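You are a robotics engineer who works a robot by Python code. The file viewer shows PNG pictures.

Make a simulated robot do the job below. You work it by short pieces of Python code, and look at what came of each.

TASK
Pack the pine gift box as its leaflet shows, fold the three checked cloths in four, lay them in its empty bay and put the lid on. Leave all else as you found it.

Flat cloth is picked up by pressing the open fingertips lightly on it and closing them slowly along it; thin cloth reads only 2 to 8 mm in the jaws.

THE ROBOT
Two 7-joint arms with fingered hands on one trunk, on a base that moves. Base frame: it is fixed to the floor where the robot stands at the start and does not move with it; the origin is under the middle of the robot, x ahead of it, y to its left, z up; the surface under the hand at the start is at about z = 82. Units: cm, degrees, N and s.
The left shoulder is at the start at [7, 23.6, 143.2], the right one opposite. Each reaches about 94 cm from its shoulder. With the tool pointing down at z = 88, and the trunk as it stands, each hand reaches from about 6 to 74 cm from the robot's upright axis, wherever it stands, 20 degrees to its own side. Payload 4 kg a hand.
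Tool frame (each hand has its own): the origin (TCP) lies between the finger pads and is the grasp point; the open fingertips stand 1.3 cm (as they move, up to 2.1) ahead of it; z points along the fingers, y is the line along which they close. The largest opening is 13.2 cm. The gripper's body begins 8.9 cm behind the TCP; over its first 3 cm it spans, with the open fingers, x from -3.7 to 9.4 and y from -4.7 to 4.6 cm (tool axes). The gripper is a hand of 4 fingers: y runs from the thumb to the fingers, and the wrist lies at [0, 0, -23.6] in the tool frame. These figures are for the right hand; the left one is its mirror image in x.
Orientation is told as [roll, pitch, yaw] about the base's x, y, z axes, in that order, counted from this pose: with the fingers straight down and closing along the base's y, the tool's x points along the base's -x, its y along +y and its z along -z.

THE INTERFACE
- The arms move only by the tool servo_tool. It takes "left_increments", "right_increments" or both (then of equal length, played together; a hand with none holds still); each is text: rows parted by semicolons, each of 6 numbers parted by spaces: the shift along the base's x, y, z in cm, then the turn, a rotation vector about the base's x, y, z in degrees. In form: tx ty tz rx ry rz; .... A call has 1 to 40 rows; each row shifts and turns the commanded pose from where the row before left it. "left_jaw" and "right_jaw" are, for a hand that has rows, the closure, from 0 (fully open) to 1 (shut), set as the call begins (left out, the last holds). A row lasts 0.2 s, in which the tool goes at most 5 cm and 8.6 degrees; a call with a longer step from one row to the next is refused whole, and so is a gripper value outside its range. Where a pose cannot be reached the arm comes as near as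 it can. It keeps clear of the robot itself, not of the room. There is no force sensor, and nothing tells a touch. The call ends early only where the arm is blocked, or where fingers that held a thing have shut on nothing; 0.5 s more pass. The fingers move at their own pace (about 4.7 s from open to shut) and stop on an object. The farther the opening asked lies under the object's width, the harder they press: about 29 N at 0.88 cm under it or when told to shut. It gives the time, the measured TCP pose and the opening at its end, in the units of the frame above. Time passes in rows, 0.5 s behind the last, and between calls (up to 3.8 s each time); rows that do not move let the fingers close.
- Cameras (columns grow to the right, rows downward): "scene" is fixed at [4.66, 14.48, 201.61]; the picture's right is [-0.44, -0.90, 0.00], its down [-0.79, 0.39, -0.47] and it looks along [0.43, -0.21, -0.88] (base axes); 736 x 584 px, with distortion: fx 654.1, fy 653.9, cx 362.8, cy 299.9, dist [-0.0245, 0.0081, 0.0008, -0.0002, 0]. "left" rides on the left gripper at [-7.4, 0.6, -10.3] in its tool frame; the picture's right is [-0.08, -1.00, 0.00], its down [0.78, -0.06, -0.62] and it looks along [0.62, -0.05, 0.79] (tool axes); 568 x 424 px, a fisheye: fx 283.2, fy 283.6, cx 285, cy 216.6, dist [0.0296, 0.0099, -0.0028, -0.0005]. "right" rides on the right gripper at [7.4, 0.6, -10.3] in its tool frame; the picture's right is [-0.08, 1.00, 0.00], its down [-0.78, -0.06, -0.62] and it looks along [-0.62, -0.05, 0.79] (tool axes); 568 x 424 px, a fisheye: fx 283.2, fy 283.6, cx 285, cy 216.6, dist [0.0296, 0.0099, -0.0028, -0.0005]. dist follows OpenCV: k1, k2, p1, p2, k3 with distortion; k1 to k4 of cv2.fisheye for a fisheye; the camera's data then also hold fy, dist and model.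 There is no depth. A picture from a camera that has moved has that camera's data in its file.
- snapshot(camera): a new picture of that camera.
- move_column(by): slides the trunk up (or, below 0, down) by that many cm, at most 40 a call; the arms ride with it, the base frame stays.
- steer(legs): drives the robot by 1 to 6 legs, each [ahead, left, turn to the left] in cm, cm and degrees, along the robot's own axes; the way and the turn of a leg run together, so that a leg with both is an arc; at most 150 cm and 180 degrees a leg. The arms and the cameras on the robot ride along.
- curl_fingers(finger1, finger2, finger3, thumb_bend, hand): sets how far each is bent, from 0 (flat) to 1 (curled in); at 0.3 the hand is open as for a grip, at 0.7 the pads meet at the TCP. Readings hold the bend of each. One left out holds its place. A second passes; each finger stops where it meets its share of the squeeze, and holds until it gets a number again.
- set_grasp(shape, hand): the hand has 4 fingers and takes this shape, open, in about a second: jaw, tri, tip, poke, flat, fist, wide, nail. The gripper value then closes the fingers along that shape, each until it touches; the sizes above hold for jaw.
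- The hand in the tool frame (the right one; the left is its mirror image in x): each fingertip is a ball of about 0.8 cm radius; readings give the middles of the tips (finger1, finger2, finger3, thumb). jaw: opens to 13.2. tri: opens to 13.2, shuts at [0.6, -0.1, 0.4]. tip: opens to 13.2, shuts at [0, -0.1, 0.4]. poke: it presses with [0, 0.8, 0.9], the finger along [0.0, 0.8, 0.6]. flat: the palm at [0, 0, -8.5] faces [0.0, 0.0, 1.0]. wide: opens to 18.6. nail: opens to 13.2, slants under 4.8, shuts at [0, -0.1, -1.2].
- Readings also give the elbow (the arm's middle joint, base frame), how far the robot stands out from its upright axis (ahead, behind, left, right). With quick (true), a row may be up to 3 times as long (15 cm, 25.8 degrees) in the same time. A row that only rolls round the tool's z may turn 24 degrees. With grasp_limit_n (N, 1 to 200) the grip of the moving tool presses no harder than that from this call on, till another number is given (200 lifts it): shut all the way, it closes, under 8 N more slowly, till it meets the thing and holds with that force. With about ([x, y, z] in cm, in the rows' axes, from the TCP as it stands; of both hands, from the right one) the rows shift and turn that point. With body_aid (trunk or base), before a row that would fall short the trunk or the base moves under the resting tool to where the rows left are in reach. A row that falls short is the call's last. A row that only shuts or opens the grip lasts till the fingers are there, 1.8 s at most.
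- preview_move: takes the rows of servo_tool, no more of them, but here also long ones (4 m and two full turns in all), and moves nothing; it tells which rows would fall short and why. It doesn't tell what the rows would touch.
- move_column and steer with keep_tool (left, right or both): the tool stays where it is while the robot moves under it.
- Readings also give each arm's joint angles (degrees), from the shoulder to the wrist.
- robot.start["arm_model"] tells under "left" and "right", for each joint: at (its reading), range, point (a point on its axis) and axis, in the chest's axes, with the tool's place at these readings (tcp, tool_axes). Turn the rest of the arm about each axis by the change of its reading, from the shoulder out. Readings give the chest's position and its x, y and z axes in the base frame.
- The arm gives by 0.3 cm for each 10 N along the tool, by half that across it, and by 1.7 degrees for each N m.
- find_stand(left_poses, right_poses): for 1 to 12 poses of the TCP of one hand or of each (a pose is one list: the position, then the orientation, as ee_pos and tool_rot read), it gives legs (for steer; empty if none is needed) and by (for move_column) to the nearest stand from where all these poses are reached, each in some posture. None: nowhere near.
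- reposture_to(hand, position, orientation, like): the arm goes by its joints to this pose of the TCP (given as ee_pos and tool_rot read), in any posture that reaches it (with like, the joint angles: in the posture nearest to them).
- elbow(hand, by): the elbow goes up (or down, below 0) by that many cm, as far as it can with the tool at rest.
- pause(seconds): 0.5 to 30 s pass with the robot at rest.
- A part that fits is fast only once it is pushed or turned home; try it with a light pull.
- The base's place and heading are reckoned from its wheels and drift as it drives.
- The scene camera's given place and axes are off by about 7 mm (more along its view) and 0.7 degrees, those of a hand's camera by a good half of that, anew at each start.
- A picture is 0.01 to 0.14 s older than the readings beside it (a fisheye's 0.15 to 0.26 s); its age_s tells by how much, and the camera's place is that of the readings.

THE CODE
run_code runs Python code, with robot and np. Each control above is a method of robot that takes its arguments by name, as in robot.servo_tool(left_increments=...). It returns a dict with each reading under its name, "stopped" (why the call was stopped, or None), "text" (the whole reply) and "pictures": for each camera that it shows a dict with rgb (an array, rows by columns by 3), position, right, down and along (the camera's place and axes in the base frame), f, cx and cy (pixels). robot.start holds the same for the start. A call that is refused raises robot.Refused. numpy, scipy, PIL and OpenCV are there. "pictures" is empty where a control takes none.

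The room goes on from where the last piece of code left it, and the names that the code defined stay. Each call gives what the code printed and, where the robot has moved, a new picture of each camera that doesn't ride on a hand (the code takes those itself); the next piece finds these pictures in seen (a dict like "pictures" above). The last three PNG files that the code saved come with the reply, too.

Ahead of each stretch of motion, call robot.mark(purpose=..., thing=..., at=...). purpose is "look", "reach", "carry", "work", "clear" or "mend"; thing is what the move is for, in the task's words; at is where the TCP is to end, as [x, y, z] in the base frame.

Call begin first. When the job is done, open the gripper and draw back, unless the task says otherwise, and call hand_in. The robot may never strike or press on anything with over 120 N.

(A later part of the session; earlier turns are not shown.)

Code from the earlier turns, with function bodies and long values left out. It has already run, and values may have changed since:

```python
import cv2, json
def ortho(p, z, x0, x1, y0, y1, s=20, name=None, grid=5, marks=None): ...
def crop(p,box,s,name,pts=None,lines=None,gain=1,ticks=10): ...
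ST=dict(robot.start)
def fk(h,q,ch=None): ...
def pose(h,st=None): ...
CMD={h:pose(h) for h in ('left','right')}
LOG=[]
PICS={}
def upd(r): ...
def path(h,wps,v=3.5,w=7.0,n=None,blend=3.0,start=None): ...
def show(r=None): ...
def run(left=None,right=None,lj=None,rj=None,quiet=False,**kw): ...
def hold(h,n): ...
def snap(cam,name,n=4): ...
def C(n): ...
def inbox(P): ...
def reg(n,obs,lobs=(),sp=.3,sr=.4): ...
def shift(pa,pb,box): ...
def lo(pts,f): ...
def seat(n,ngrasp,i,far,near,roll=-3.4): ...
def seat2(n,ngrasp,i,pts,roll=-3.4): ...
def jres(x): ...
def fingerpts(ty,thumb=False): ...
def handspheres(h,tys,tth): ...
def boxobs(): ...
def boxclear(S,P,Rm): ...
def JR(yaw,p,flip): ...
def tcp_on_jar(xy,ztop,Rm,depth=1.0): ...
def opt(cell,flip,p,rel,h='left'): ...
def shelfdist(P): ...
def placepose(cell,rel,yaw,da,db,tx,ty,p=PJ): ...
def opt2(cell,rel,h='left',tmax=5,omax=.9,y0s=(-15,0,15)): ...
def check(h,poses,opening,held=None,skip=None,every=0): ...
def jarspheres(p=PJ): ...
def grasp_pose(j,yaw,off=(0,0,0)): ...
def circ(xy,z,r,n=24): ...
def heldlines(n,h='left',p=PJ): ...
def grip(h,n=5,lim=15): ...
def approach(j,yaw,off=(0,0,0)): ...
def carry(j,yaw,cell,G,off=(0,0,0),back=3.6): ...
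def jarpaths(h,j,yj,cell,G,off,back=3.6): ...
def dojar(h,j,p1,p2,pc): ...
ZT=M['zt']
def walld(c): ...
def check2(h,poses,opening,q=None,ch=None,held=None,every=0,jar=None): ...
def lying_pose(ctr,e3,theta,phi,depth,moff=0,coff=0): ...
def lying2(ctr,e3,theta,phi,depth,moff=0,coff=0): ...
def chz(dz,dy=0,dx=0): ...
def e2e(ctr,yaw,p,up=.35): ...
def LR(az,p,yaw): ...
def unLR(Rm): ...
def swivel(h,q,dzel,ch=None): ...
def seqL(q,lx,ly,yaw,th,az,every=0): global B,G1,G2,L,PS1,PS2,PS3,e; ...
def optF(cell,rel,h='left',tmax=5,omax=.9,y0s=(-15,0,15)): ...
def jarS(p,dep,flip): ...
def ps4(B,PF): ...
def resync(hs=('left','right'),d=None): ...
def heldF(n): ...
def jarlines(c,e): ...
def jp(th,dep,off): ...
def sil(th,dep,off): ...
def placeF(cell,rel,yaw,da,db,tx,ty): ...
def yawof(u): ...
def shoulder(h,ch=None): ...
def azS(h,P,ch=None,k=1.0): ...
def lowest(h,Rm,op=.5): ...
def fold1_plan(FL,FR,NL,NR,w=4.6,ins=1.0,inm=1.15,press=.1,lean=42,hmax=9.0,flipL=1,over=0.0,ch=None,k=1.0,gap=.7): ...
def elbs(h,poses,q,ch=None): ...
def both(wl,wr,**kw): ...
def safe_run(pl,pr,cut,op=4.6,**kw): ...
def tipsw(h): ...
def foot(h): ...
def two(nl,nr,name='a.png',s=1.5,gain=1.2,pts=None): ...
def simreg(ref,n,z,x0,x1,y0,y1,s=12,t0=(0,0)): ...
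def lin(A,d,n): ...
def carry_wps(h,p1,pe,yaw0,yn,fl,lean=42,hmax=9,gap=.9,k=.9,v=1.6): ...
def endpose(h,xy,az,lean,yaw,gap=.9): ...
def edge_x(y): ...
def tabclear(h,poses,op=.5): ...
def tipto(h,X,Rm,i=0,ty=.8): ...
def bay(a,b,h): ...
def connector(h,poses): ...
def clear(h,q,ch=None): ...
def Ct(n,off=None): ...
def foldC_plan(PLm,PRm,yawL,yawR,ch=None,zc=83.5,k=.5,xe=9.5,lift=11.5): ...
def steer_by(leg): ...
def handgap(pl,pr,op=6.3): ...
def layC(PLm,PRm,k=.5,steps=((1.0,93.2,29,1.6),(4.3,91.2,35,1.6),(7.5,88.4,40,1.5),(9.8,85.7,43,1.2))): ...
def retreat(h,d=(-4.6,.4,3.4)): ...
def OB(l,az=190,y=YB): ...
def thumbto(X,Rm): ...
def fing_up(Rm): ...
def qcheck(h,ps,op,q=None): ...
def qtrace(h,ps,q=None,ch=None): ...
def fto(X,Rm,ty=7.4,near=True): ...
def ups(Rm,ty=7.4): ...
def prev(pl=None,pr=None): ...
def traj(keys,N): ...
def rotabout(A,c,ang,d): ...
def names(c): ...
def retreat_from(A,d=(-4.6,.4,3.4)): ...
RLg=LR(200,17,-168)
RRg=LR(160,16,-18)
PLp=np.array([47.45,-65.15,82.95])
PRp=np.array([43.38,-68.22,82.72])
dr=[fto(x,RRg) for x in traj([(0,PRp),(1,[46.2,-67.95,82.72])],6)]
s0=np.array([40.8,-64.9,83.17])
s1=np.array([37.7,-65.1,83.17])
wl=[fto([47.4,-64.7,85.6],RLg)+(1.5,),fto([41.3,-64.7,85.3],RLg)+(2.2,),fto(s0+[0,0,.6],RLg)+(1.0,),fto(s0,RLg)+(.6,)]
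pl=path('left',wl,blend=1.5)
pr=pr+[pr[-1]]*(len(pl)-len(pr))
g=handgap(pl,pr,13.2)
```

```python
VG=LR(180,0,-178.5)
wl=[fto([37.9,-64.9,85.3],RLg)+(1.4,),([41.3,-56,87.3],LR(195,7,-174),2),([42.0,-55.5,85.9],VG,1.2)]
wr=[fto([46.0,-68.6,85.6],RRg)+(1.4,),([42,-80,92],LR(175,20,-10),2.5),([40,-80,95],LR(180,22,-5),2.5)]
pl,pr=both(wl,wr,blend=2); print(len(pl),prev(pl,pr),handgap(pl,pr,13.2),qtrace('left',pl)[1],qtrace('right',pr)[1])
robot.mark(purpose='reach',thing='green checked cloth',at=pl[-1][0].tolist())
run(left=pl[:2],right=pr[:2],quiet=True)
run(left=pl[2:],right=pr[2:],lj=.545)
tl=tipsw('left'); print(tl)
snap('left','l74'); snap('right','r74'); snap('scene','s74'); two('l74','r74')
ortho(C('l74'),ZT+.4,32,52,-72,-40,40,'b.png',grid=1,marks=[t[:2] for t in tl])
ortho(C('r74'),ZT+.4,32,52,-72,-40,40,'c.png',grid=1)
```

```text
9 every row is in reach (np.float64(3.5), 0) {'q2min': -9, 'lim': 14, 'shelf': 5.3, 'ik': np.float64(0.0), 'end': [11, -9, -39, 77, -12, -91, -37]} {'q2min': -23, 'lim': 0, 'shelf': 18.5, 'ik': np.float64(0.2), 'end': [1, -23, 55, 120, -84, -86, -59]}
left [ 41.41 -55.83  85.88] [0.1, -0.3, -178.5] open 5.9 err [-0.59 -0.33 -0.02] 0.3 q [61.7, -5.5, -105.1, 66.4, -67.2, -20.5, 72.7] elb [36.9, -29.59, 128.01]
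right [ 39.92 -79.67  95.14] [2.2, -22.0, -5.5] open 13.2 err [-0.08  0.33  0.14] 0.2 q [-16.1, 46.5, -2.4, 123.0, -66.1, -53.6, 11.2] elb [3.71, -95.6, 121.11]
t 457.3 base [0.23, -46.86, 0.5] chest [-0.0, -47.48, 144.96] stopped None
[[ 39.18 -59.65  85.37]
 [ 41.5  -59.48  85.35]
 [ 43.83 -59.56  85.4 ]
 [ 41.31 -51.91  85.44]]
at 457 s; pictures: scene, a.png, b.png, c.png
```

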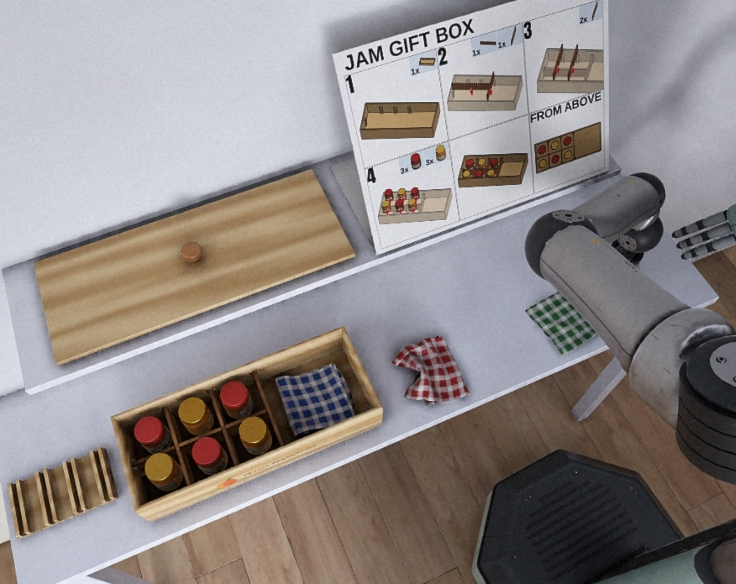

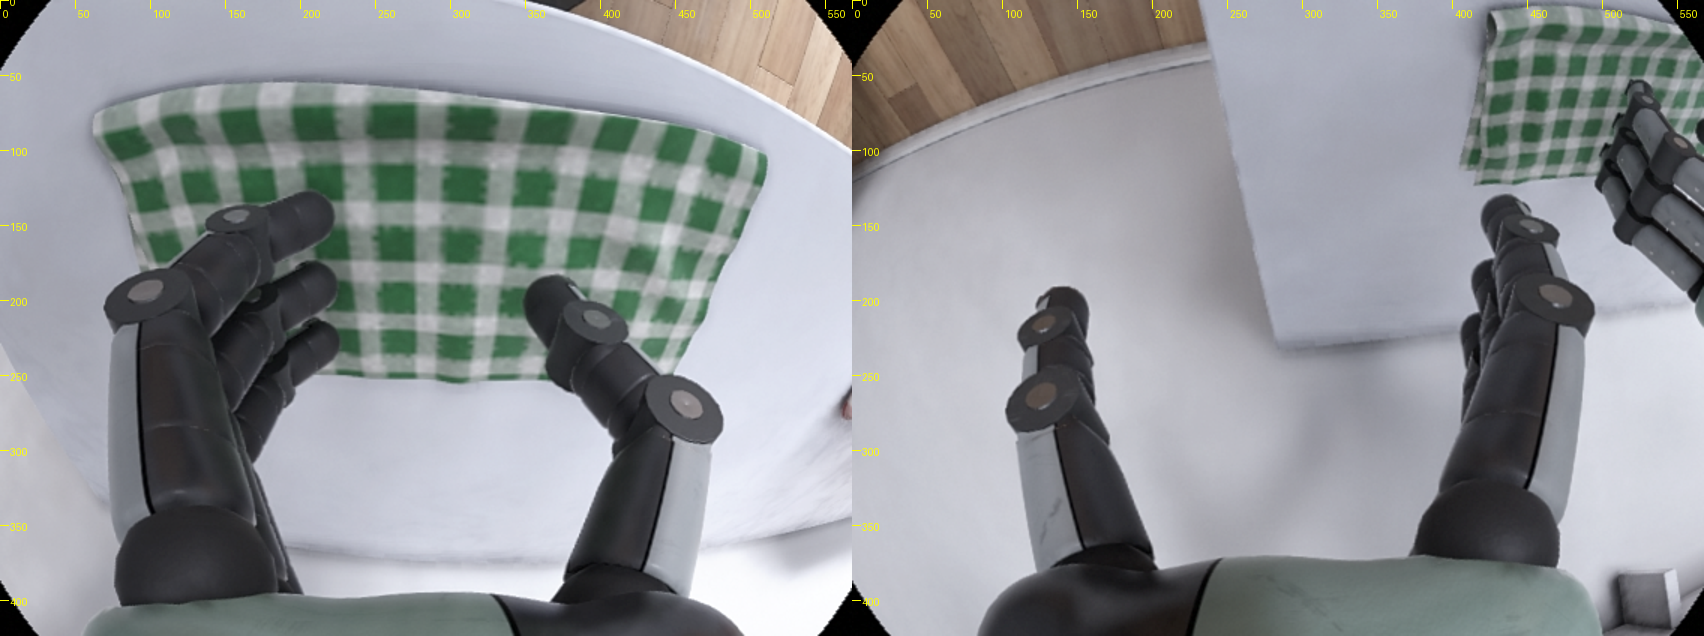

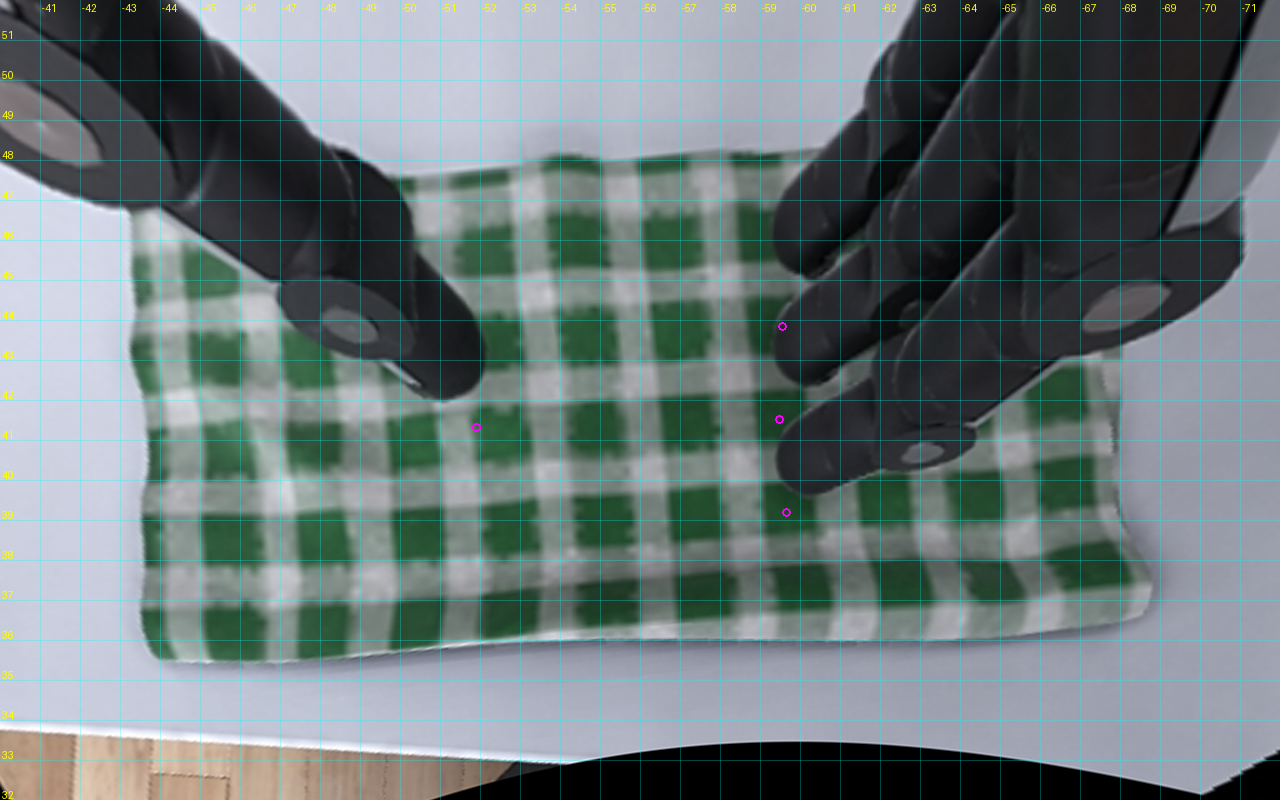

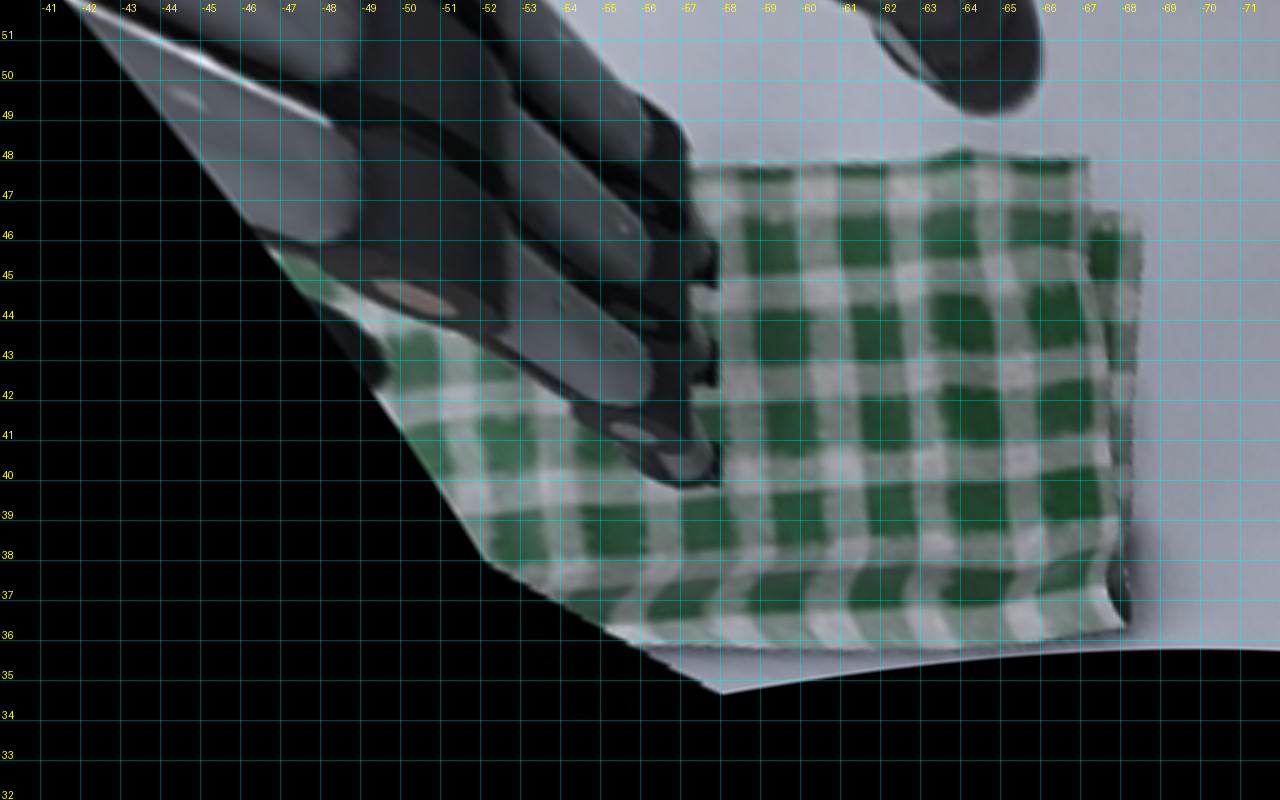

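```python
print(LOG[-1][:1500]); print(LOG[-2][:600])
qL=np.array(ST['left_joint angles']); print(clear('left',qL)); print(np.round(fk('left',qL)[2],1))
crop(C('s74'),(480,100,736,340),5,'a.png',ticks=20,gain=1.3)
a=PICS['s74']['rgb'].astype(float); b=PICS['s50']['rgb'].astype(float)
for box in ((340,20,520,200),(60,200,340,330)):
    x0,y0,x1,y1=box; print(cv2.phaseCorrelate(a[y0:y1,x0:x1].mean(2),b[y0:y1,x0:x1].mean(2)))
```

```text
clock: 457.3
left_ee_pos: [41.41, -55.83, 85.88]
left_tool_rot: [0.1, -0.3, -178.5]
left_opening: 5.9
left_shape: jaw
left_bend: [0.52, 0.52, 0.52, 0.52]
left_fingertips: [[-2.33, 3.76, 0.53], [0.0, 3.65, 0.54], [2.32, 3.79, 0.47], [0.0, -3.92, 0.43]]
left_joint angles: [61.7, -5.5, -105.1, 66.4, -67.2, -20.5, 72.7]
left_elbow: [36.9, -29.59, 128.01]
right_ee_pos: [39.92, -79.67, 95.14]
right_tool_rot: [2.2, -22.0, -5.5]
right_opening: 13.2
right_shape: jaw
right_bend: [0.3, 0.3, 0.29, 0.28]
right_fingertips: [[2.3, 7.34, 0.6], [0.03, 7.41, 0.46], [-2.33, 7.4, 0.5], [0.03, -7.63, 0.46]]
right_joint angles: [-16.1, 46.5, -2.4, 123.0, -66.1, -53.6, 11.2]
right_elbow: [3.71, -95.6, 121.11]
left joints allow a turn about the tool's z of: [270.0, -140.0]
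right joints allow a turn about the tool's z of: [170.0, -190.0]
trunk travel left (down, up): [-93.0, 1.0]
robot x, y, heading: [0.23, -46.86, 0.5]
stands out: [50.0, 29.0, 29.0, 58.0]
chest position: [-0.0, -47.48, 144.96]
chest axes: [[1.0, 0.0036, 0.0017], [-0.0036, 1.0, 0.0037], [-0.0016, -0.0038, 1.0]]
clock: 451.3
left_ee_pos: [38.11, -57.24, 85.15]
left_tool_rot: [-2.4, 16.8, -168.1]
left_opening: 13.18
left_shape: jaw
left_bend: [0.3, 0.3, 0.3, 0.29]
left_fingertips: [[-2.38, 7.4, 0.49], [0.04, 7.29, 0.54], [2.23, 7.4, 0.5], [-0.07, -7.57, 0.39]]
left_joint angles: [17.6, 0.1, -72.9, 82.2, 4.3, -87.9, -10.2]
left_elbow: [18.5, -26.21, 112.18]
right_ee_pos: [45.66, -75.54, 85.05]
right_tool_rot: [-0.3, -15.8, -18.0]
right_opening: 13.2
right_shape: jaw
right_bend: [0.31, 0.3, 0.29, 0.27]
right_fingertips: [[2.34, 7.25, 0.64], [0.03, 7.41, 0.46], [-2.33, 7.4, 0.5], [0.03, -7.63, 0.46]]
righ
(np.float64(1.3), 'j5')
[[  6.6 -31.5 145.1]
 [  6.5 -24.1 145.1]
 [ 15.7 -25.1 140.3]
 [ 36.4 -30.3 128.3]
 [ 43.9 -55.  117. ]
 [ 41.3 -55.9 109.6]
 [ 41.3 -55.9 104.1]]
((0.009501804011151194, 0.00027486399477538725), 0.9983161045443415)
((-0.0018985860369866714, 0.485713434155457), 0.9821483604656235)
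at 457 s; pictures: a.png
```

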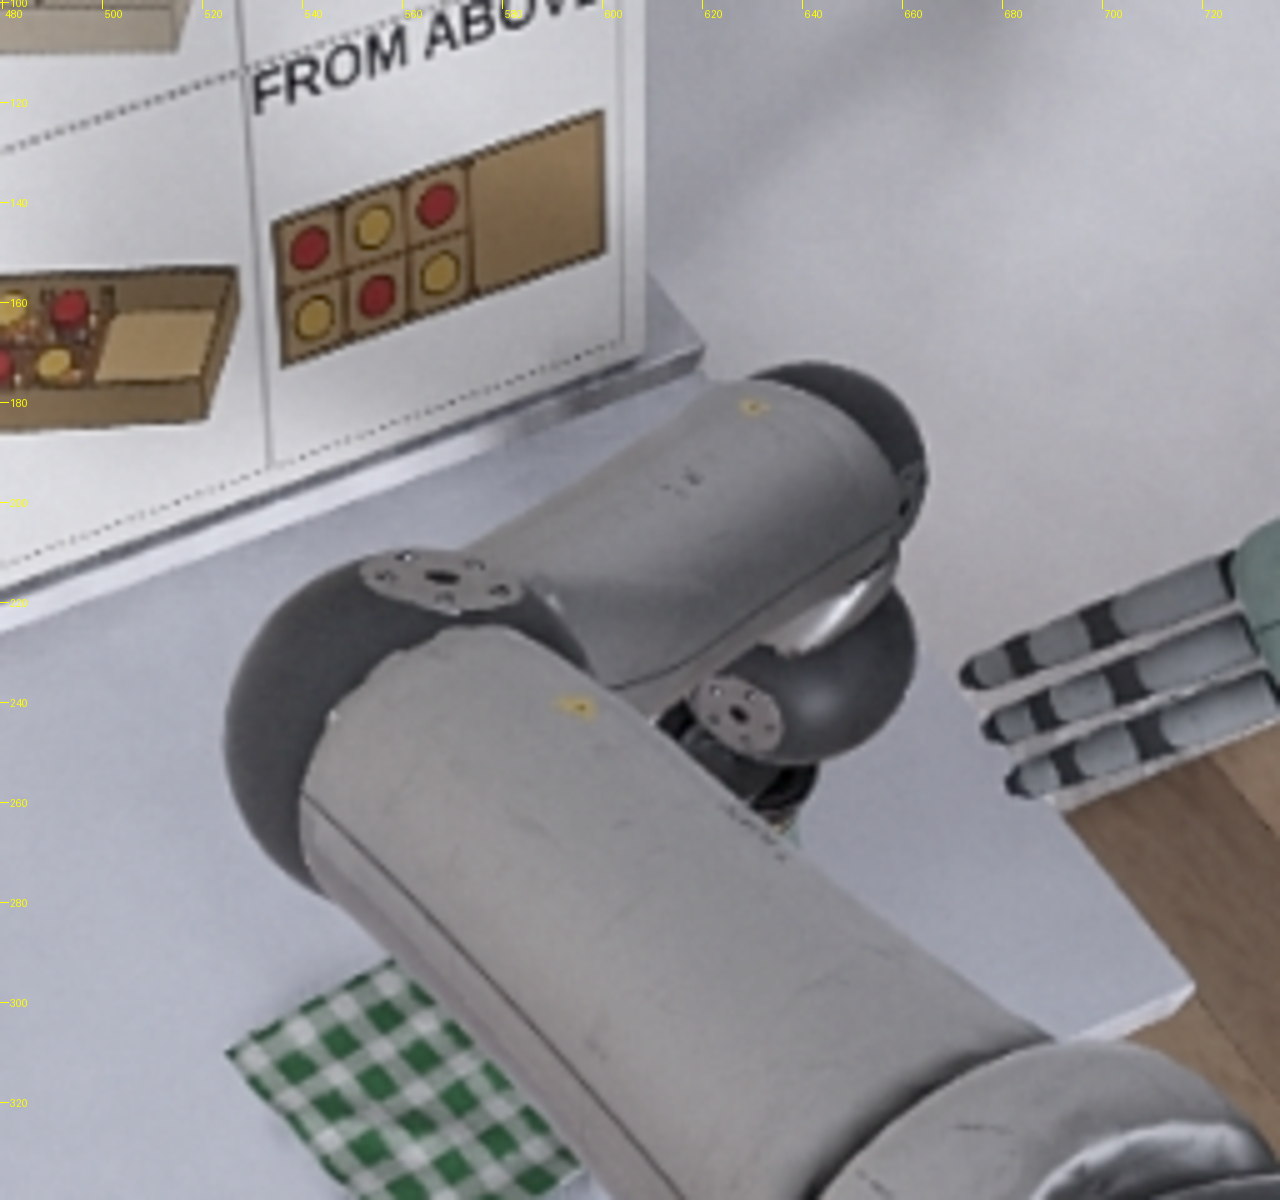

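```python
d=np.abs(a-b).mean(2); print(d[200:330,60:340].mean(),d[20:200,340:520].mean(), (d[200:330,60:340]>25).sum())
print([ (l.split('clock: ')[1][:5], l.split('chest position: ')[1].replace('\n',' ')[:110]) for l in LOG[-4:]])
```

```text
1.3705677655677655 2.46070987654321 0
[('448.7', '[0.42, -47.06, 145.05] chest axes: [[1.0, 0.0038, -0.0015], [-0.0038, 1.0, 0.0009], [0.0015, -0.0008, 1.0]]'), ('450.4', '[0.41, -47.06, 145.05] chest axes: [[1.0, 0.0038, -0.0014], [-0.0038, 1.0, 0.0008], [0.0014, -0.0008, 1.0]]'), ('451.3', '[0.46, -47.06, 145.04] chest axes: [[1.0, 0.0038, -0.0017], [-0.0038, 1.0, 0.0009], [0.0017, -0.0009, 1.0]]'), ('457.3', '[-0.0, -47.48, 144.96] chest axes: [[1.0, 0.0036, 0.0017], [-0.0036, 1.0, 0.0037], [-0.0016, -0.0038, 1.0]]')]
at 457 s; pictures: none, as the robot has not moved
```

```python
qq=qL.copy()
for i in range(8):
    qq=swivel('left',qq,-2); print(np.round(qq),clear('left',qq),np.round(fk('left',qq)[2][3],1))
```

```text
[ 57.  -4. -97.  65. -71. -27.  68.] (np.float64(0.6), 'j5') [ 35.3 -29.7 126.3]
[ 52.  -4. -89.  64. -74. -34.  63.] (np.float64(0.1), 'j5') [ 34.  -29.3 124.3]
[ 47.  -4. -80.  62. -77. -42.  58.] (np.float64(-0.4), 'j5') [ 32.4 -29.1 122.3]
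[ 42.  -4. -70.  61. -79. -51.  53.] (np.float64(-0.6), 'j5') [ 30.4 -29.3 120.3]
[ 36.  -5. -59.  61. -81. -62.  46.] (np.float64(-0.1), 'j5') [ 28.  -29.9 118.3]
[ 29.  -8. -46.  61. -80. -74.  35.] (np.float64(1.4), 'j5') [ 24.9 -30.9 116.3]
[ 20. -10. -36.  66. -69. -85.  17.] (np.float64(4.1), 'j5') [ 20.8 -31.9 114.3]
[ 11. -10. -37.  76. -23. -91. -27.] (np.float64(5.8), 'j6') [ 15.5 -31.6 112.3]
at 457 s; pictures: none, as the robot has not moved
```

```python
pl=path('left',[([41.2,-55.3,86.8],LR(172,15,-178.5))],w=4,blend=2)
qe=check2('left',pl,5.9,every=1); print(prev(pl))
qq=qe.copy(); cl=[]
for i in range(8):
    qq=swivel('left',qq,-2); cl.append(clear('left',qq)[0])
print(cl,np.round(qq))
assert min(cl)>3
robot.mark(purpose='mend',thing='green checked cloth',at=pl[-1][0].tolist())
run(left=pl)
print(clear('left',np.array(ST['left_joint angles'])))
```

```text
0 [ 41.95 -55.49  85.95] [  62.   -5. -105.   67.  -66.  -21.   72.] j5 {'shelf': 1.1, 'box': 43.2, 'wall': 24.7, 'table': 2.4, 'lim': 17.6, 'jars': 63.8}
1 [ 41.8  -55.45  86.12] [  62.   -4. -106.   71.  -65.  -25.   74.] j5 {'shelf': 2.2, 'box': 42.8, 'wall': 25.1, 'table': 2.5, 'lim': 18.6, 'jars': 63.7}
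2 [ 41.6  -55.4   86.35] [  62.   -2. -107.   75.  -64.  -30.   77.] j5 {'shelf': 3.9, 'box': 42.3, 'wall': 25.4, 'table': 2.6, 'lim': 19.9, 'jars': 63.7}
3 [ 41.4  -55.35  86.58] [  62.   -2. -108.   79.  -63.  -35.   79.] j5 {'shelf': 5.4, 'box': 42.0, 'wall': 25.7, 'table': 2.7, 'lim': 21.1, 'jars': 63.6}
4 [ 41.25 -55.31  86.75] [  62.   -1. -109.   81.  -62.  -38.   81.] j5 {'shelf': 6.6, 'box': 41.8, 'wall': 25.9, 'table': 2.8, 'lim': 21.8, 'jars': 63.6}
5 [ 41.2 -55.3  86.8] [  62.   -1. -110.   82.  -62.  -39.   81.] j5 {'shelf': 7.0, 'box': 41.7, 'wall': 26.0, 'table': 2.9, 'lim': 21.9, 'jars': 63.6}
{'shelf': (1.1, 0), 'box': (41.7, 5), 'wall': (24.7, 0), 'table': (2.4, 0), 'jars': (63.6, 3), 'ik': (0.0, 5), 'q6': (39, 5), 'lim': (17.6, 0)}
every row is in reach
[np.float64(6.5), np.float64(6.2), np.float64(5.9), np.float64(5.8), np.float64(5.9), np.float64(6.5), np.float64(8.1), np.float64(11.2)] [ 15.   4. -56.  88. -29. -81.  -4.]
left [ 41.12 -55.19  86.55] [2.4, 14.5, -178.0] open 5.94 err [-0.08  0.11 -0.25] 0.4 q [61.4, -1.7, -109.4, 82.2, -63.0, -40.2, 82.5] elb [37.11, -27.21, 127.49]
right [ 40.2  -79.59  95.06] [2.2, -21.8, -5.5] open 13.2 err [0.2  0.41 0.06] 0.2 q [-16.6, 46.6, -2.0, 123.2, -65.8, -53.3, 11.0] elb [3.59, -95.6, 121.21]
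t 459.0 base [0.23, -46.86, 0.5] chest [0.53, -47.19, 144.97] stopped None
(np.float64(7.1), 'j5')
at 459 s; pictures: scene
```

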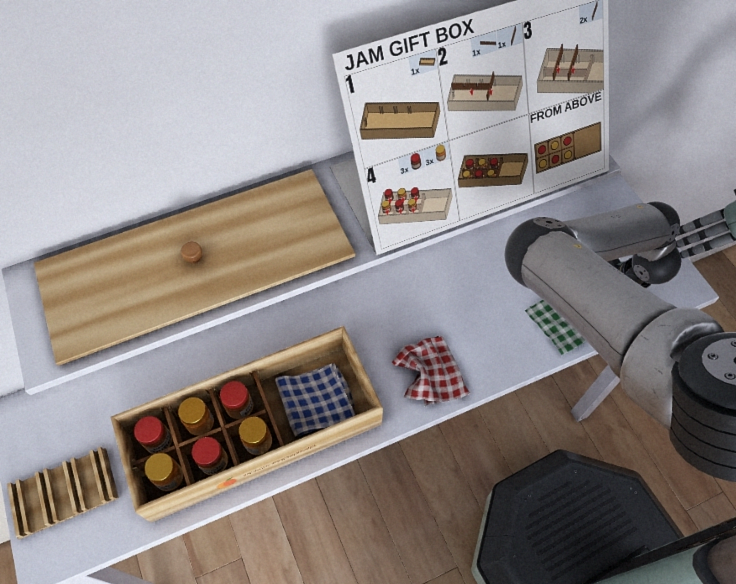

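```python
r=upd(robot.elbow(hand='left',by=-15.5)); LOG.append(r['text']); show(); print(r['text'][-400:] if r['stopped'] else '')
pl=path('left',[([42.0,-55.75,85.6],VG)],w=4,blend=2)
qe=check2('left',pl,5.9,every=1); print(prev(pl))
```

```text
left [ 41.18 -55.13  86.57] [2.3, 14.5, -178.0] open 5.94 err [-0.02  0.17 -0.23] 0.4 q [18.3, 3.9, -57.6, 86.0, -42.0, -80.6, 11.1] elb [19.68, -23.61, 112.49]
right [ 40.22 -79.57  95.04] [2.1, -21.8, -5.5] open 13.2 err [0.22 0.43 0.04] 0.2 q [-16.4, 46.6, -2.1, 123.0, -65.8, -53.3, 10.9] elb [3.59, -95.6, 121.21]
t 461.1 base [0.23, -46.85, 0.5] chest [0.48, -47.14, 145.0] stopped None

0 [ 41.25 -55.33  86.73] [ 18.   3. -56.  85. -43. -81.  10.] j5 {'shelf': 10.0, 'box': 33.0, 'wall': 25.9, 'table': 2.8, 'lim': 26.1, 'jars': 63.6}
1 [ 41.4  -55.41  86.51] [ 17.   0. -51.  83. -46. -82.   8.] j5 {'shelf': 9.0, 'box': 33.6, 'wall': 25.7, 'table': 2.7, 'lim': 23.4, 'jars': 63.7}
2 [ 41.6  -55.52  86.2 ] [ 16.  -3. -45.  79. -49. -84.   5.] j5 {'shelf': 7.8, 'box': 34.6, 'wall': 25.4, 'table': 2.5, 'lim': 19.7, 'jars': 63.8}
3 [ 41.8  -55.64  85.89] [ 16.  -7. -40.  74. -51. -86.   3.] j5 {'shelf': 6.7, 'box': 35.5, 'wall': 25.1, 'table': 2.3, 'lim': 16.1, 'jars': 63.9}
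4 [ 41.95 -55.72  85.67] [ 16.  -9. -36.  71. -52. -87.   1.] j6 {'shelf': 5.8, 'box': 36.1, 'wall': 24.7, 'table': 2.1, 'lim': 13.7, 'jars': 64.0}
5 [ 42.   -55.75  85.6 ] [ 17. -10. -35.  69. -52. -88.   0.] j6 {'shelf': 5.5, 'box': 36.3, 'wall': 24.5, 'table': 2.0, 'lim': 12.9, 'jars': 64.1}
{'shelf': (5.5, 5), 'box': (33.0, 0), 'wall': (24.5, 5), 'table': (2.0, 5), 'jars': (63.6, 0), 'ik': (0.0, 5), 'q6': (88, 5), 'lim': (12.9, 5)}
every row is in reach
at 461 s; pictures: scene
```

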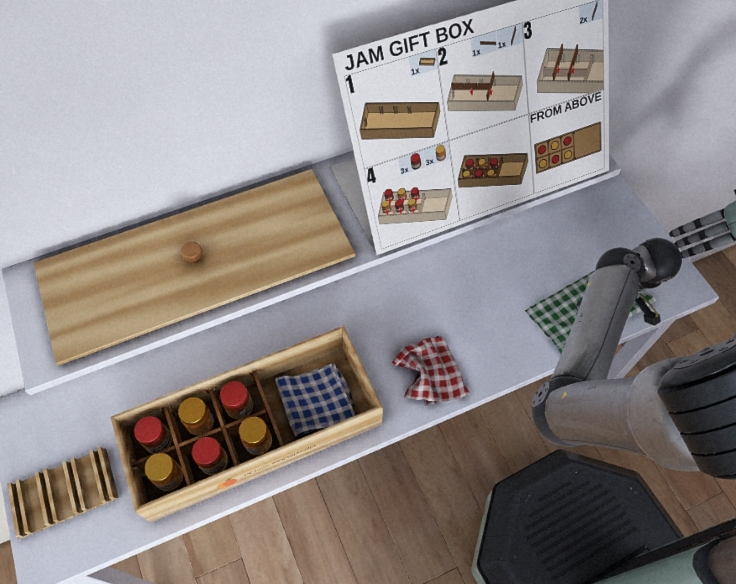

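```python
robot.mark(purpose='reach',thing='green checked cloth',at=[42.0,-55.75,85.6])
preR=(pose('right'),CMD['right'])
r=upd(robot.steer(legs=[[0,-7,0]],keep_tool='left')); LOG.append(r['text'])
(P0_,R0_),(Pc,Rc)=preR; P1_,R1_=pose('right'); CMD['right']=(P1_+(Pc-P0_),R1_@R0_.T@Rc)
show()
pl=path('left',[([42.0,-55.75,85.6],VG)],w=4,blend=2)
qe=check2('left',pl,5.9,every=2); print(prev(pl))
```

```text
left [ 41.11 -55.03  86.57] [2.4, 14.6, -178.0] open 5.94 err [-0.09  0.27 -0.23] 0.3 q [13.1, 11.9, -50.3, 94.9, -47.0, -79.8, 9.5] elb [16.8, -25.4, 111.9]
right [ 40.21 -86.46  95.09] [2.1, -21.8, -5.5] open 13.2 err [0.22 0.43 0.04] 0.2 q [-16.5, 46.6, -2.1, 123.0, -65.7, -53.3, 10.9] elb [3.62, -102.5, 121.2]
t 463.3 base [0.34, -53.95, 0.2] chest [0.44, -54.04, 145.01] stopped None
0 [ 41.25 -55.33  86.73] [ 13.  10. -48.  94. -49. -80.   8.] j5 {'shelf': 10.2, 'box': 34.6, 'wall': 25.9, 'table': 2.8, 'lim': 33.4, 'jars': 63.6}
2 [ 41.6  -55.52  86.2 ] [ 10.   2. -36.  87. -56. -85.   3.] j6 {'shelf': 8.1, 'box': 36.7, 'wall': 25.4, 'table': 2.5, 'lim': 24.8, 'jars': 63.8}
4 [ 41.95 -55.72  85.67] [ 10.  -6. -26.  80. -60. -91.  -3.] j6 {'shelf': 5.8, 'box': 38.6, 'wall': 24.7, 'table': 2.1, 'lim': 17.4, 'jars': 64.0}
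5 [ 42.   -55.75  85.6 ] [ 10.  -7. -25.  79. -60. -91.  -3.] j6 {'shelf': 5.5, 'box': 38.8, 'wall': 24.5, 'table': 2.0, 'lim': 16.5, 'jars': 64.1}
{'shelf': (5.5, 5), 'box': (34.6, 0), 'wall': (24.5, 5), 'table': (2.0, 5), 'jars': (63.6, 0), 'ik': (0.0, 5), 'q6': (91, 5), 'lim': (16.5, 5)}
every row is in reach
at 463 s; pictures: scene
```

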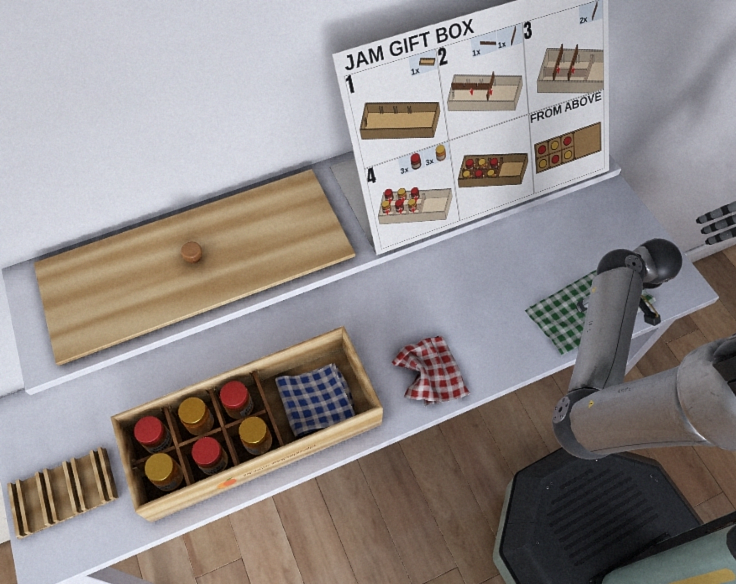

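```python
run(left=pl[:3],quiet=True); print(ST['left_joint angles'],ST['left_elbow'])
assert ST['left_elbow'][2]<114
run(left=pl[3:])
tl=tipsw('left'); print(tl)
snap('left','l75')
ortho(C('l75'),ZT+.4,32,52,-72,-40,40,'b.png',grid=1,marks=[t[:2] for t in tl])
```

```text
[9.6, 2.3, -36.4, 87.7, -56.0, -85.4, 3.6] [15.4, -30.7, 111.2]
left [ 41.88 -55.48  85.41] [-0.1, 0.0, -178.4] open 5.96 err [-0.12  0.27 -0.19] 0.1 q [9.9, -6.2, -25.2, 79.2, -60.3, -91.6, -2.5] elb [15.79, -35.3, 111.58]
right [ 40.2  -86.47  95.07] [2.1, -21.8, -5.5] open 13.2 err [0.21 0.42 0.02] 0.2 q [-16.5, 46.6, -2.1, 123.0, -65.8, -53.3, 10.9] elb [3.6, -102.48, 121.21]
t 465.4 base [0.34, -53.95, 0.2] chest [0.47, -54.07, 145.01] stopped None
[[ 39.66 -59.3   84.87]
 [ 41.98 -59.13  84.86]
 [ 44.3  -59.2   84.93]
 [ 41.77 -51.56  84.99]]
at 465 s; pictures: scene, b.png
```

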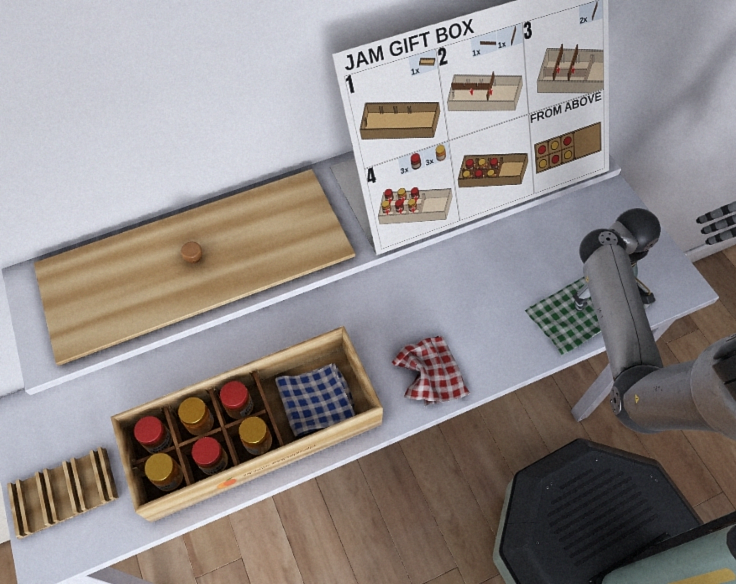

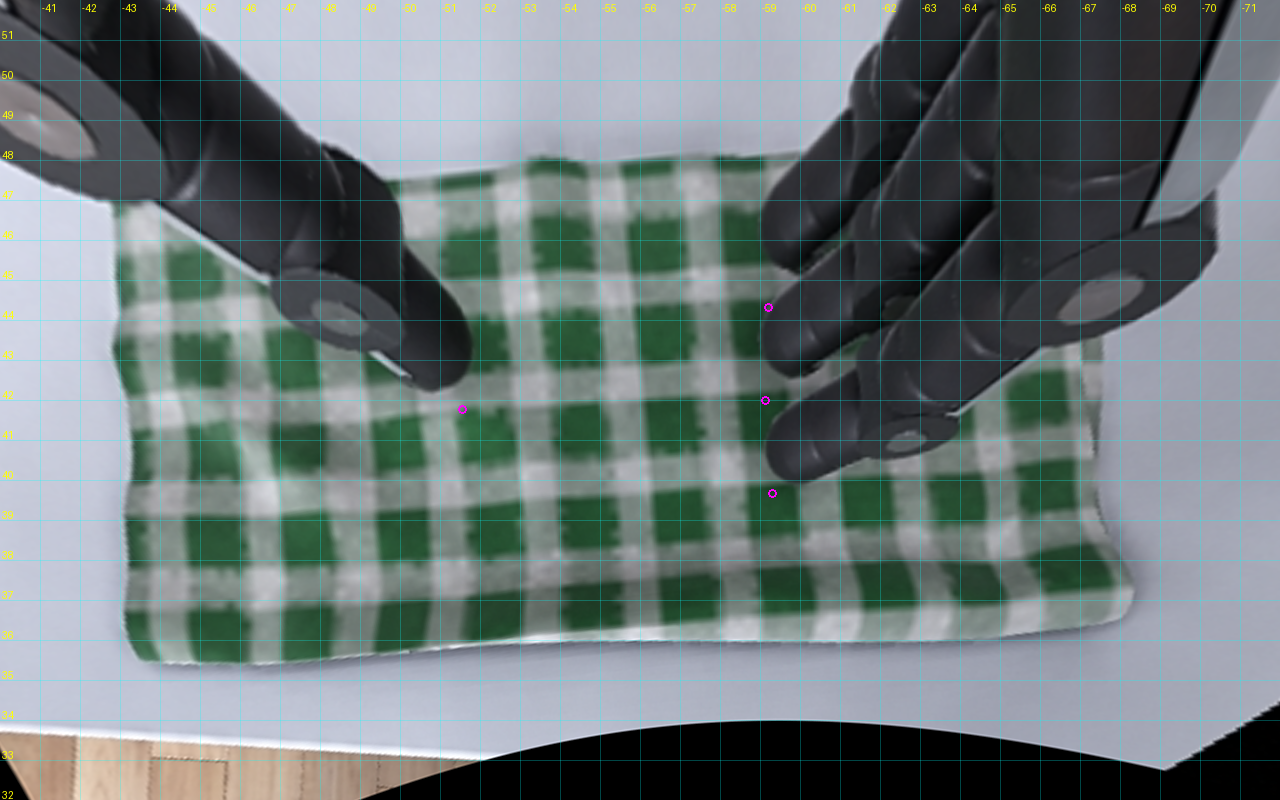

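```python
VG=LR(180,0,-177.6); PG=np.array([42.1,-55.62,83.58])
run(left=path('left',[(PG+[0,0,1.0],VG,1.1),(PG,VG,.7)],blend=1.5))
assert ST['left_elbow'][2]<114
robot.mark(purpose='work',thing='green checked cloth',at=PG.tolist())
run(left=hold('left',12),lj=.965,grasp_limit_n=16,quiet=True)
r=upd(robot.curl_fingers(finger2=.76,thumb_bend=.71,hand='left')); show()
print(ST['left_fingertips'])
snap('left','l76'); snap('right','r76'); two('l76','r76')
```

```text
left [ 42.07 -55.37  83.62] [0.0, 0.1, -177.7] open 5.96 err [-0.03  0.25  0.04] 0.1 q [12.1, -3.5, -29.5, 76.0, -57.2, -86.5, -1.2] elb [17.0, -33.9, 111.8]
right [ 40.17 -86.49  95.07] [2.1, -21.8, -5.5] open 13.2 err [0.18 0.4  0.02] 0.2 q [-16.4, 46.6, -2.1, 122.9, -65.7, -53.3, 10.8] elb [3.6, -102.48, 121.21]
t 466.7 base [0.34, -53.95, 0.2] chest [0.36, -54.07, 145.0] stopped None
left [ 42.11 -55.4   83.67] [-0.2, 0.1, -177.6] open 1.39 err [0.01 0.22 0.09] 0.2 q [12.2, -3.6, -29.7, 75.9, -57.0, -86.7, -1.2] elb [17.11, -34.01, 111.81]
right [ 40.18 -86.49  95.07] [2.1, -21.8, -5.5] open 13.2 err [0.19 0.4  0.02] 0.2 q [-16.4, 46.6, -2.1, 123.0, -65.8, -53.3, 10.9] elb [3.6, -102.48, 121.21]
t 471.3 base [0.34, -53.94, 0.2] chest [0.39, -54.1, 144.99] stopped None
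[[-2.29, 0.58, 0.55], [0.08, 0.79, 0.53], [2.31, 0.78, 0.55], [0.07, -1.03, 0.34]]
at 471 s; pictures: scene, a.png
```

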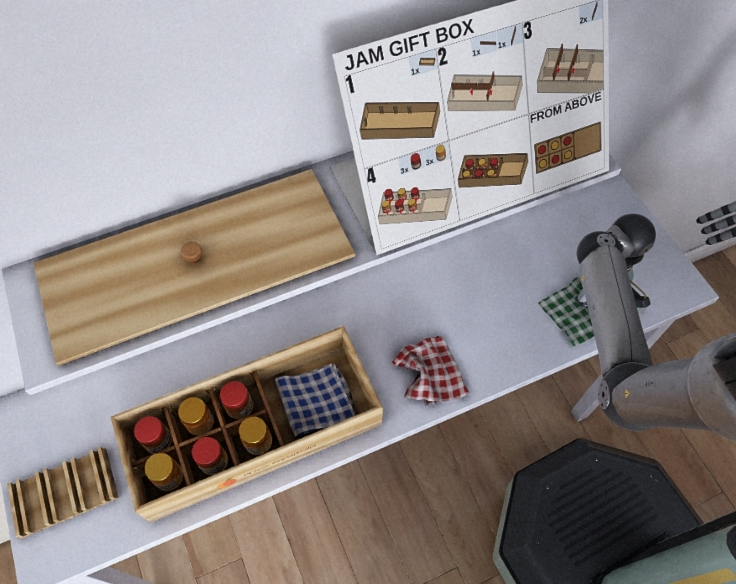

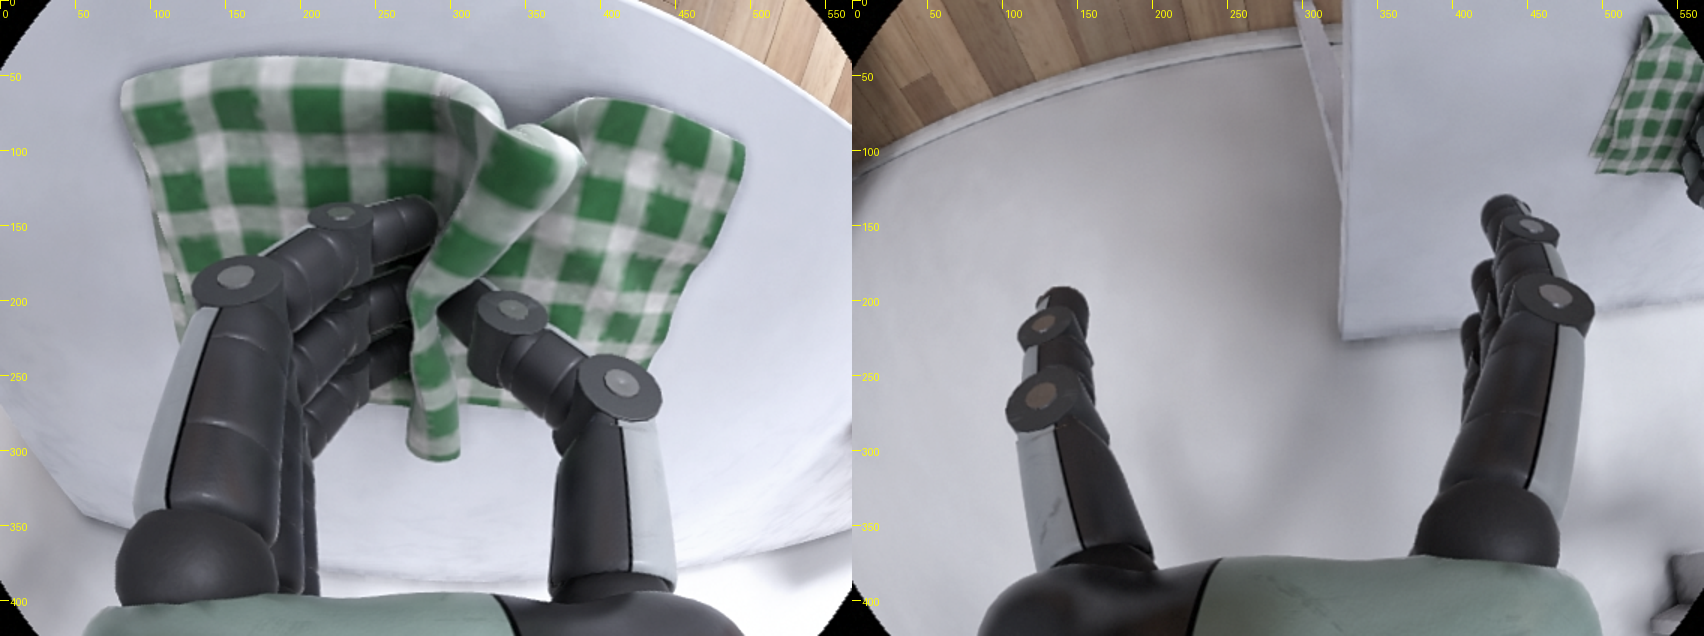

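```python
ortho(C('l76'),ZT+.4,32,52,-72,-40,30,'b.png',grid=1,marks=[t[:2] for t in tipsw('left')])
up=[([42.1,-55.6,86.2],LR(175,3,-177.6),1.2),([42.2,-55.3,91],LR(175,8,-178),2.0),([42.4,-54,97],LR(180,12,-179),2.5),([42.8,-50,99.5],LR(185,14,-180),2.5)]
p1=path('left',up); print(len(p1)); check2('left',p1,1.0,every=2); print(prev(p1))
```

```text
12
0 [ 42.1  -55.62  83.78] [ 12.  -4. -29.  76. -57. -86.  -1.] j6 {'shelf': 6.8, 'box': 37.5, 'wall': 24.4, 'table': 0.2, 'lim': 19.4, 'jars': 64.2}
2 [ 42.1  -55.59  85.45] [ 11.  -4. -28.  80. -58. -89.  -1.] j6 {'shelf': 6.2, 'box': 38.0, 'wall': 24.7, 'table': 1.8, 'lim': 19.1, 'jars': 64.2}
4 [ 42.15 -55.43  88.79] [  7.  -5. -26.  89. -61. -94.  -2.] j6 {'shelf': 5.9, 'box': 39.2, 'wall': 24.9, 'table': 5.1, 'lim': 17.8, 'jars': 64.1}
6 [ 42.27 -54.81  93.17] [   3.   -8.  -22.   98.  -62. -101.   -6.] j6 {'shelf': 6.8, 'box': 41.3, 'wall': 24.9, 'table': 9.3, 'lim': 14.2, 'jars': 63.8}
8 [ 42.51 -52.82  97.32] [  -1.  -12.  -17.  107.  -63. -107.  -13.] block {'shelf': 4.6, 'box': 42.7, 'wall': 24.9, 'table': 13.3, 'lim': 7.8, 'jars': 62.5}
10 [ 42.77 -50.35  99.28] [  -2.  -14.  -13.  112.  -63. -110.  -19.] block {'shelf': 4.1, 'box': 40.9, 'wall': 24.9, 'table': 15.2, 'lim': 5.3, 'jars': 60.5}
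11 [ 42.8 -50.   99.5] [  -3.  -14.  -13.  113.  -63. -110.  -20.] block {'shelf': 4.1, 'box': 40.6, 'wall': 24.9, 'table': 15.4, 'lim': 5.1, 'jars': 60.2}
{'shelf': (4.1, 9), 'box': (37.5, 0), 'wall': (24.4, 0), 'table': (0.2, 0), 'jars': (60.2, 11), 'ik': (0.0, 11), 'q6': (110, 11), 'lim': (5.1, 11)}
every row is in reach
at 471 s; pictures: scene, b.png
```

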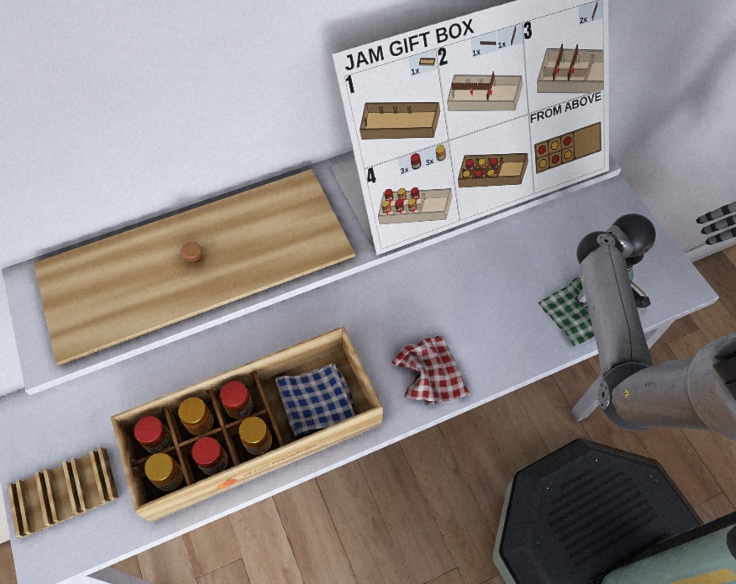

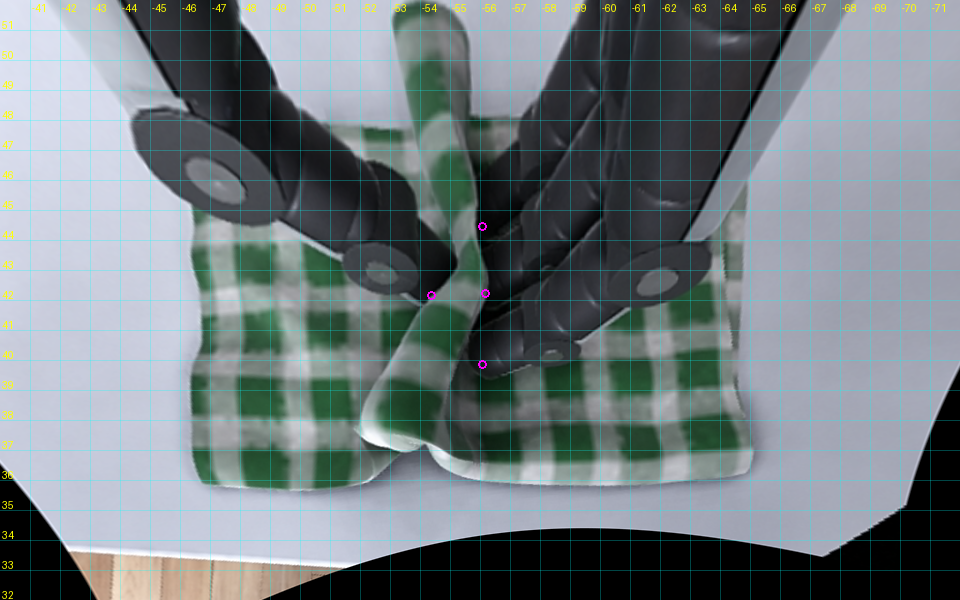

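```python
for az,l1,l2,l3,yw in ((150,5,13,18,-177.6),(170,6,15,20,-177.6),(185,6,15,20,-177.6),(200,5,13,18,-177.6),(215,5,13,18,-177.6),(185,6,15,20,-165),(185,6,15,20,-190)):
    up=[([42.1,-55.6,86.2],LR(az,l1,-177.6),1.2),([42.2,-55.0,91],LR(az,l2,(yw-177.6)/2),2.0),([42.4,-52.5,96.5],LR(az,l3,yw),2.5),([43,-44,99.5],LR(az,l3,yw),2.8)]
    p1=path('left',up); print(az,l3,yw,qtrace('left',p1)[1])
```

```text
150 18 -177.6 {'q2min': -23, 'lim': 0, 'shelf': 4.8, 'ik': np.float64(0.0), 'end': [-9, -23, 8, 121, -57, -100, -47]}
170 20 -177.6 {'q2min': -10, 'lim': 13, 'shelf': 5.8, 'ik': np.float64(0.0), 'end': [-9, -10, -3, 122, -61, -98, -28]}
185 20 -177.6 {'q2min': -3, 'lim': 14, 'shelf': 5.8, 'ik': np.float64(0.0), 'end': [-6, -3, -11, 121, -59, -101, -21]}
200 18 -177.6 {'q2min': -5, 'lim': 7, 'shelf': 4.9, 'ik': np.float64(0.0), 'end': [-4, -5, -13, 118, -59, -108, -21]}
215 18 -177.6 {'q2min': -6, 'lim': 2, 'shelf': 4.3, 'ik': np.float64(0.0), 'end': [-2, -6, -15, 115, -58, -113, -20]}
185 20 -165 {'q2min': -3, 'lim': 15, 'shelf': 5.8, 'ik': np.float64(0.0), 'end': [-6, -1, -13, 121, -53, -100, -11]}
185 20 -190 {'q2min': -6, 'lim': 13, 'shelf': 5.8, 'ik': np.float64(0.0), 'end': [-6, -6, -9, 120, -64, -102, -32]}
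at 471 s; pictures: none, as the robot has not moved
```

```python
up=[([42.1,-55.6,86.2],LR(185,6,-177.6),1.2),([42.2,-55.0,91],LR(185,15,-177.6),2.0),([42.4,-52.5,96.5],LR(186,20,-178),2.5),([43,-44,99.5],LR(188,20,-179),2.8)]
p1=path('left',up); qe,info=qtrace('left',p1); print(info,prev(p1))
sh=np.array([0,9,0]); 
p2=path('left',[([45.3,-14,103.0],OB(17,192),3.6),(bay(-1.6,-15,20.5),OB(15,190),2.6)],start=(p1[-1][0]+sh,p1[-1][1]))
print(qtrace('left',p2,q=qe,ch=chz(0,9,0))[1])
robot.mark(purpose='carry',thing='green checked cloth',at=bay(0,-12,4).tolist())
safe_run(p1,None,6)
assert ST['left_elbow'][2]<114
steer_by([0,9,0])
snap('left','l77'); snap('scene','s77'); snap('right','r77'); two('l77','r77')
```

```text
{'q2min': -3, 'lim': 13, 'shelf': 5.7, 'ik': np.float64(0.0), 'end': [-6, -3, -12, 120, -59, -102, -21]} every row is in reach
{'q2min': -20, 'lim': 3, 'shelf': 2.4, 'ik': np.float64(0.0), 'end': [22, -9, 55, 110, -41, -109, -110]}
left [ 43.   -43.74  99.32] [-2.6, 19.8, -179.2] open 1.45 err [ 0.    0.26 -0.18] 0.3 q [-6.1, -2.9, -12.5, 120.8, -59.8, -102.3, -20.1] elb [6.5, -32.71, 110.29]
right [ 40.21 -86.49  95.05] [2.1, -21.8, -5.5] open 13.2 err [0.22 0.4  0.  ] 0.2 q [-16.4, 46.6, -2.1, 122.9, -65.6, -53.3, 10.7] elb [3.6, -102.51, 121.2]
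t 475.1 base [0.34, -53.95, 0.2] chest [0.43, -54.04, 145.01] stopped None
left [ 42.86 -34.83  99.27] [-2.5, 19.8, -179.1] open 1.45 err [ 0.    0.26 -0.18] 0.3 q [-6.1, -2.7, -12.7, 120.8, -59.8, -102.3, -19.8] elb [6.4, -23.8, 110.3]
right [ 40.14 -77.59  95.11] [2.1, -21.8, -5.4] open 13.2 err [0.22 0.4  0.  ] 0.2 q [-16.5, 46.6, -2.1, 122.9, -65.6, -53.2, 10.7] elb [3.49, -93.7, 121.19]
t 476.9 base [0.2, -44.39, 0.2] chest [0.35, -45.03, 145.04] stopped None
at 477 s; pictures: scene, a.png
```

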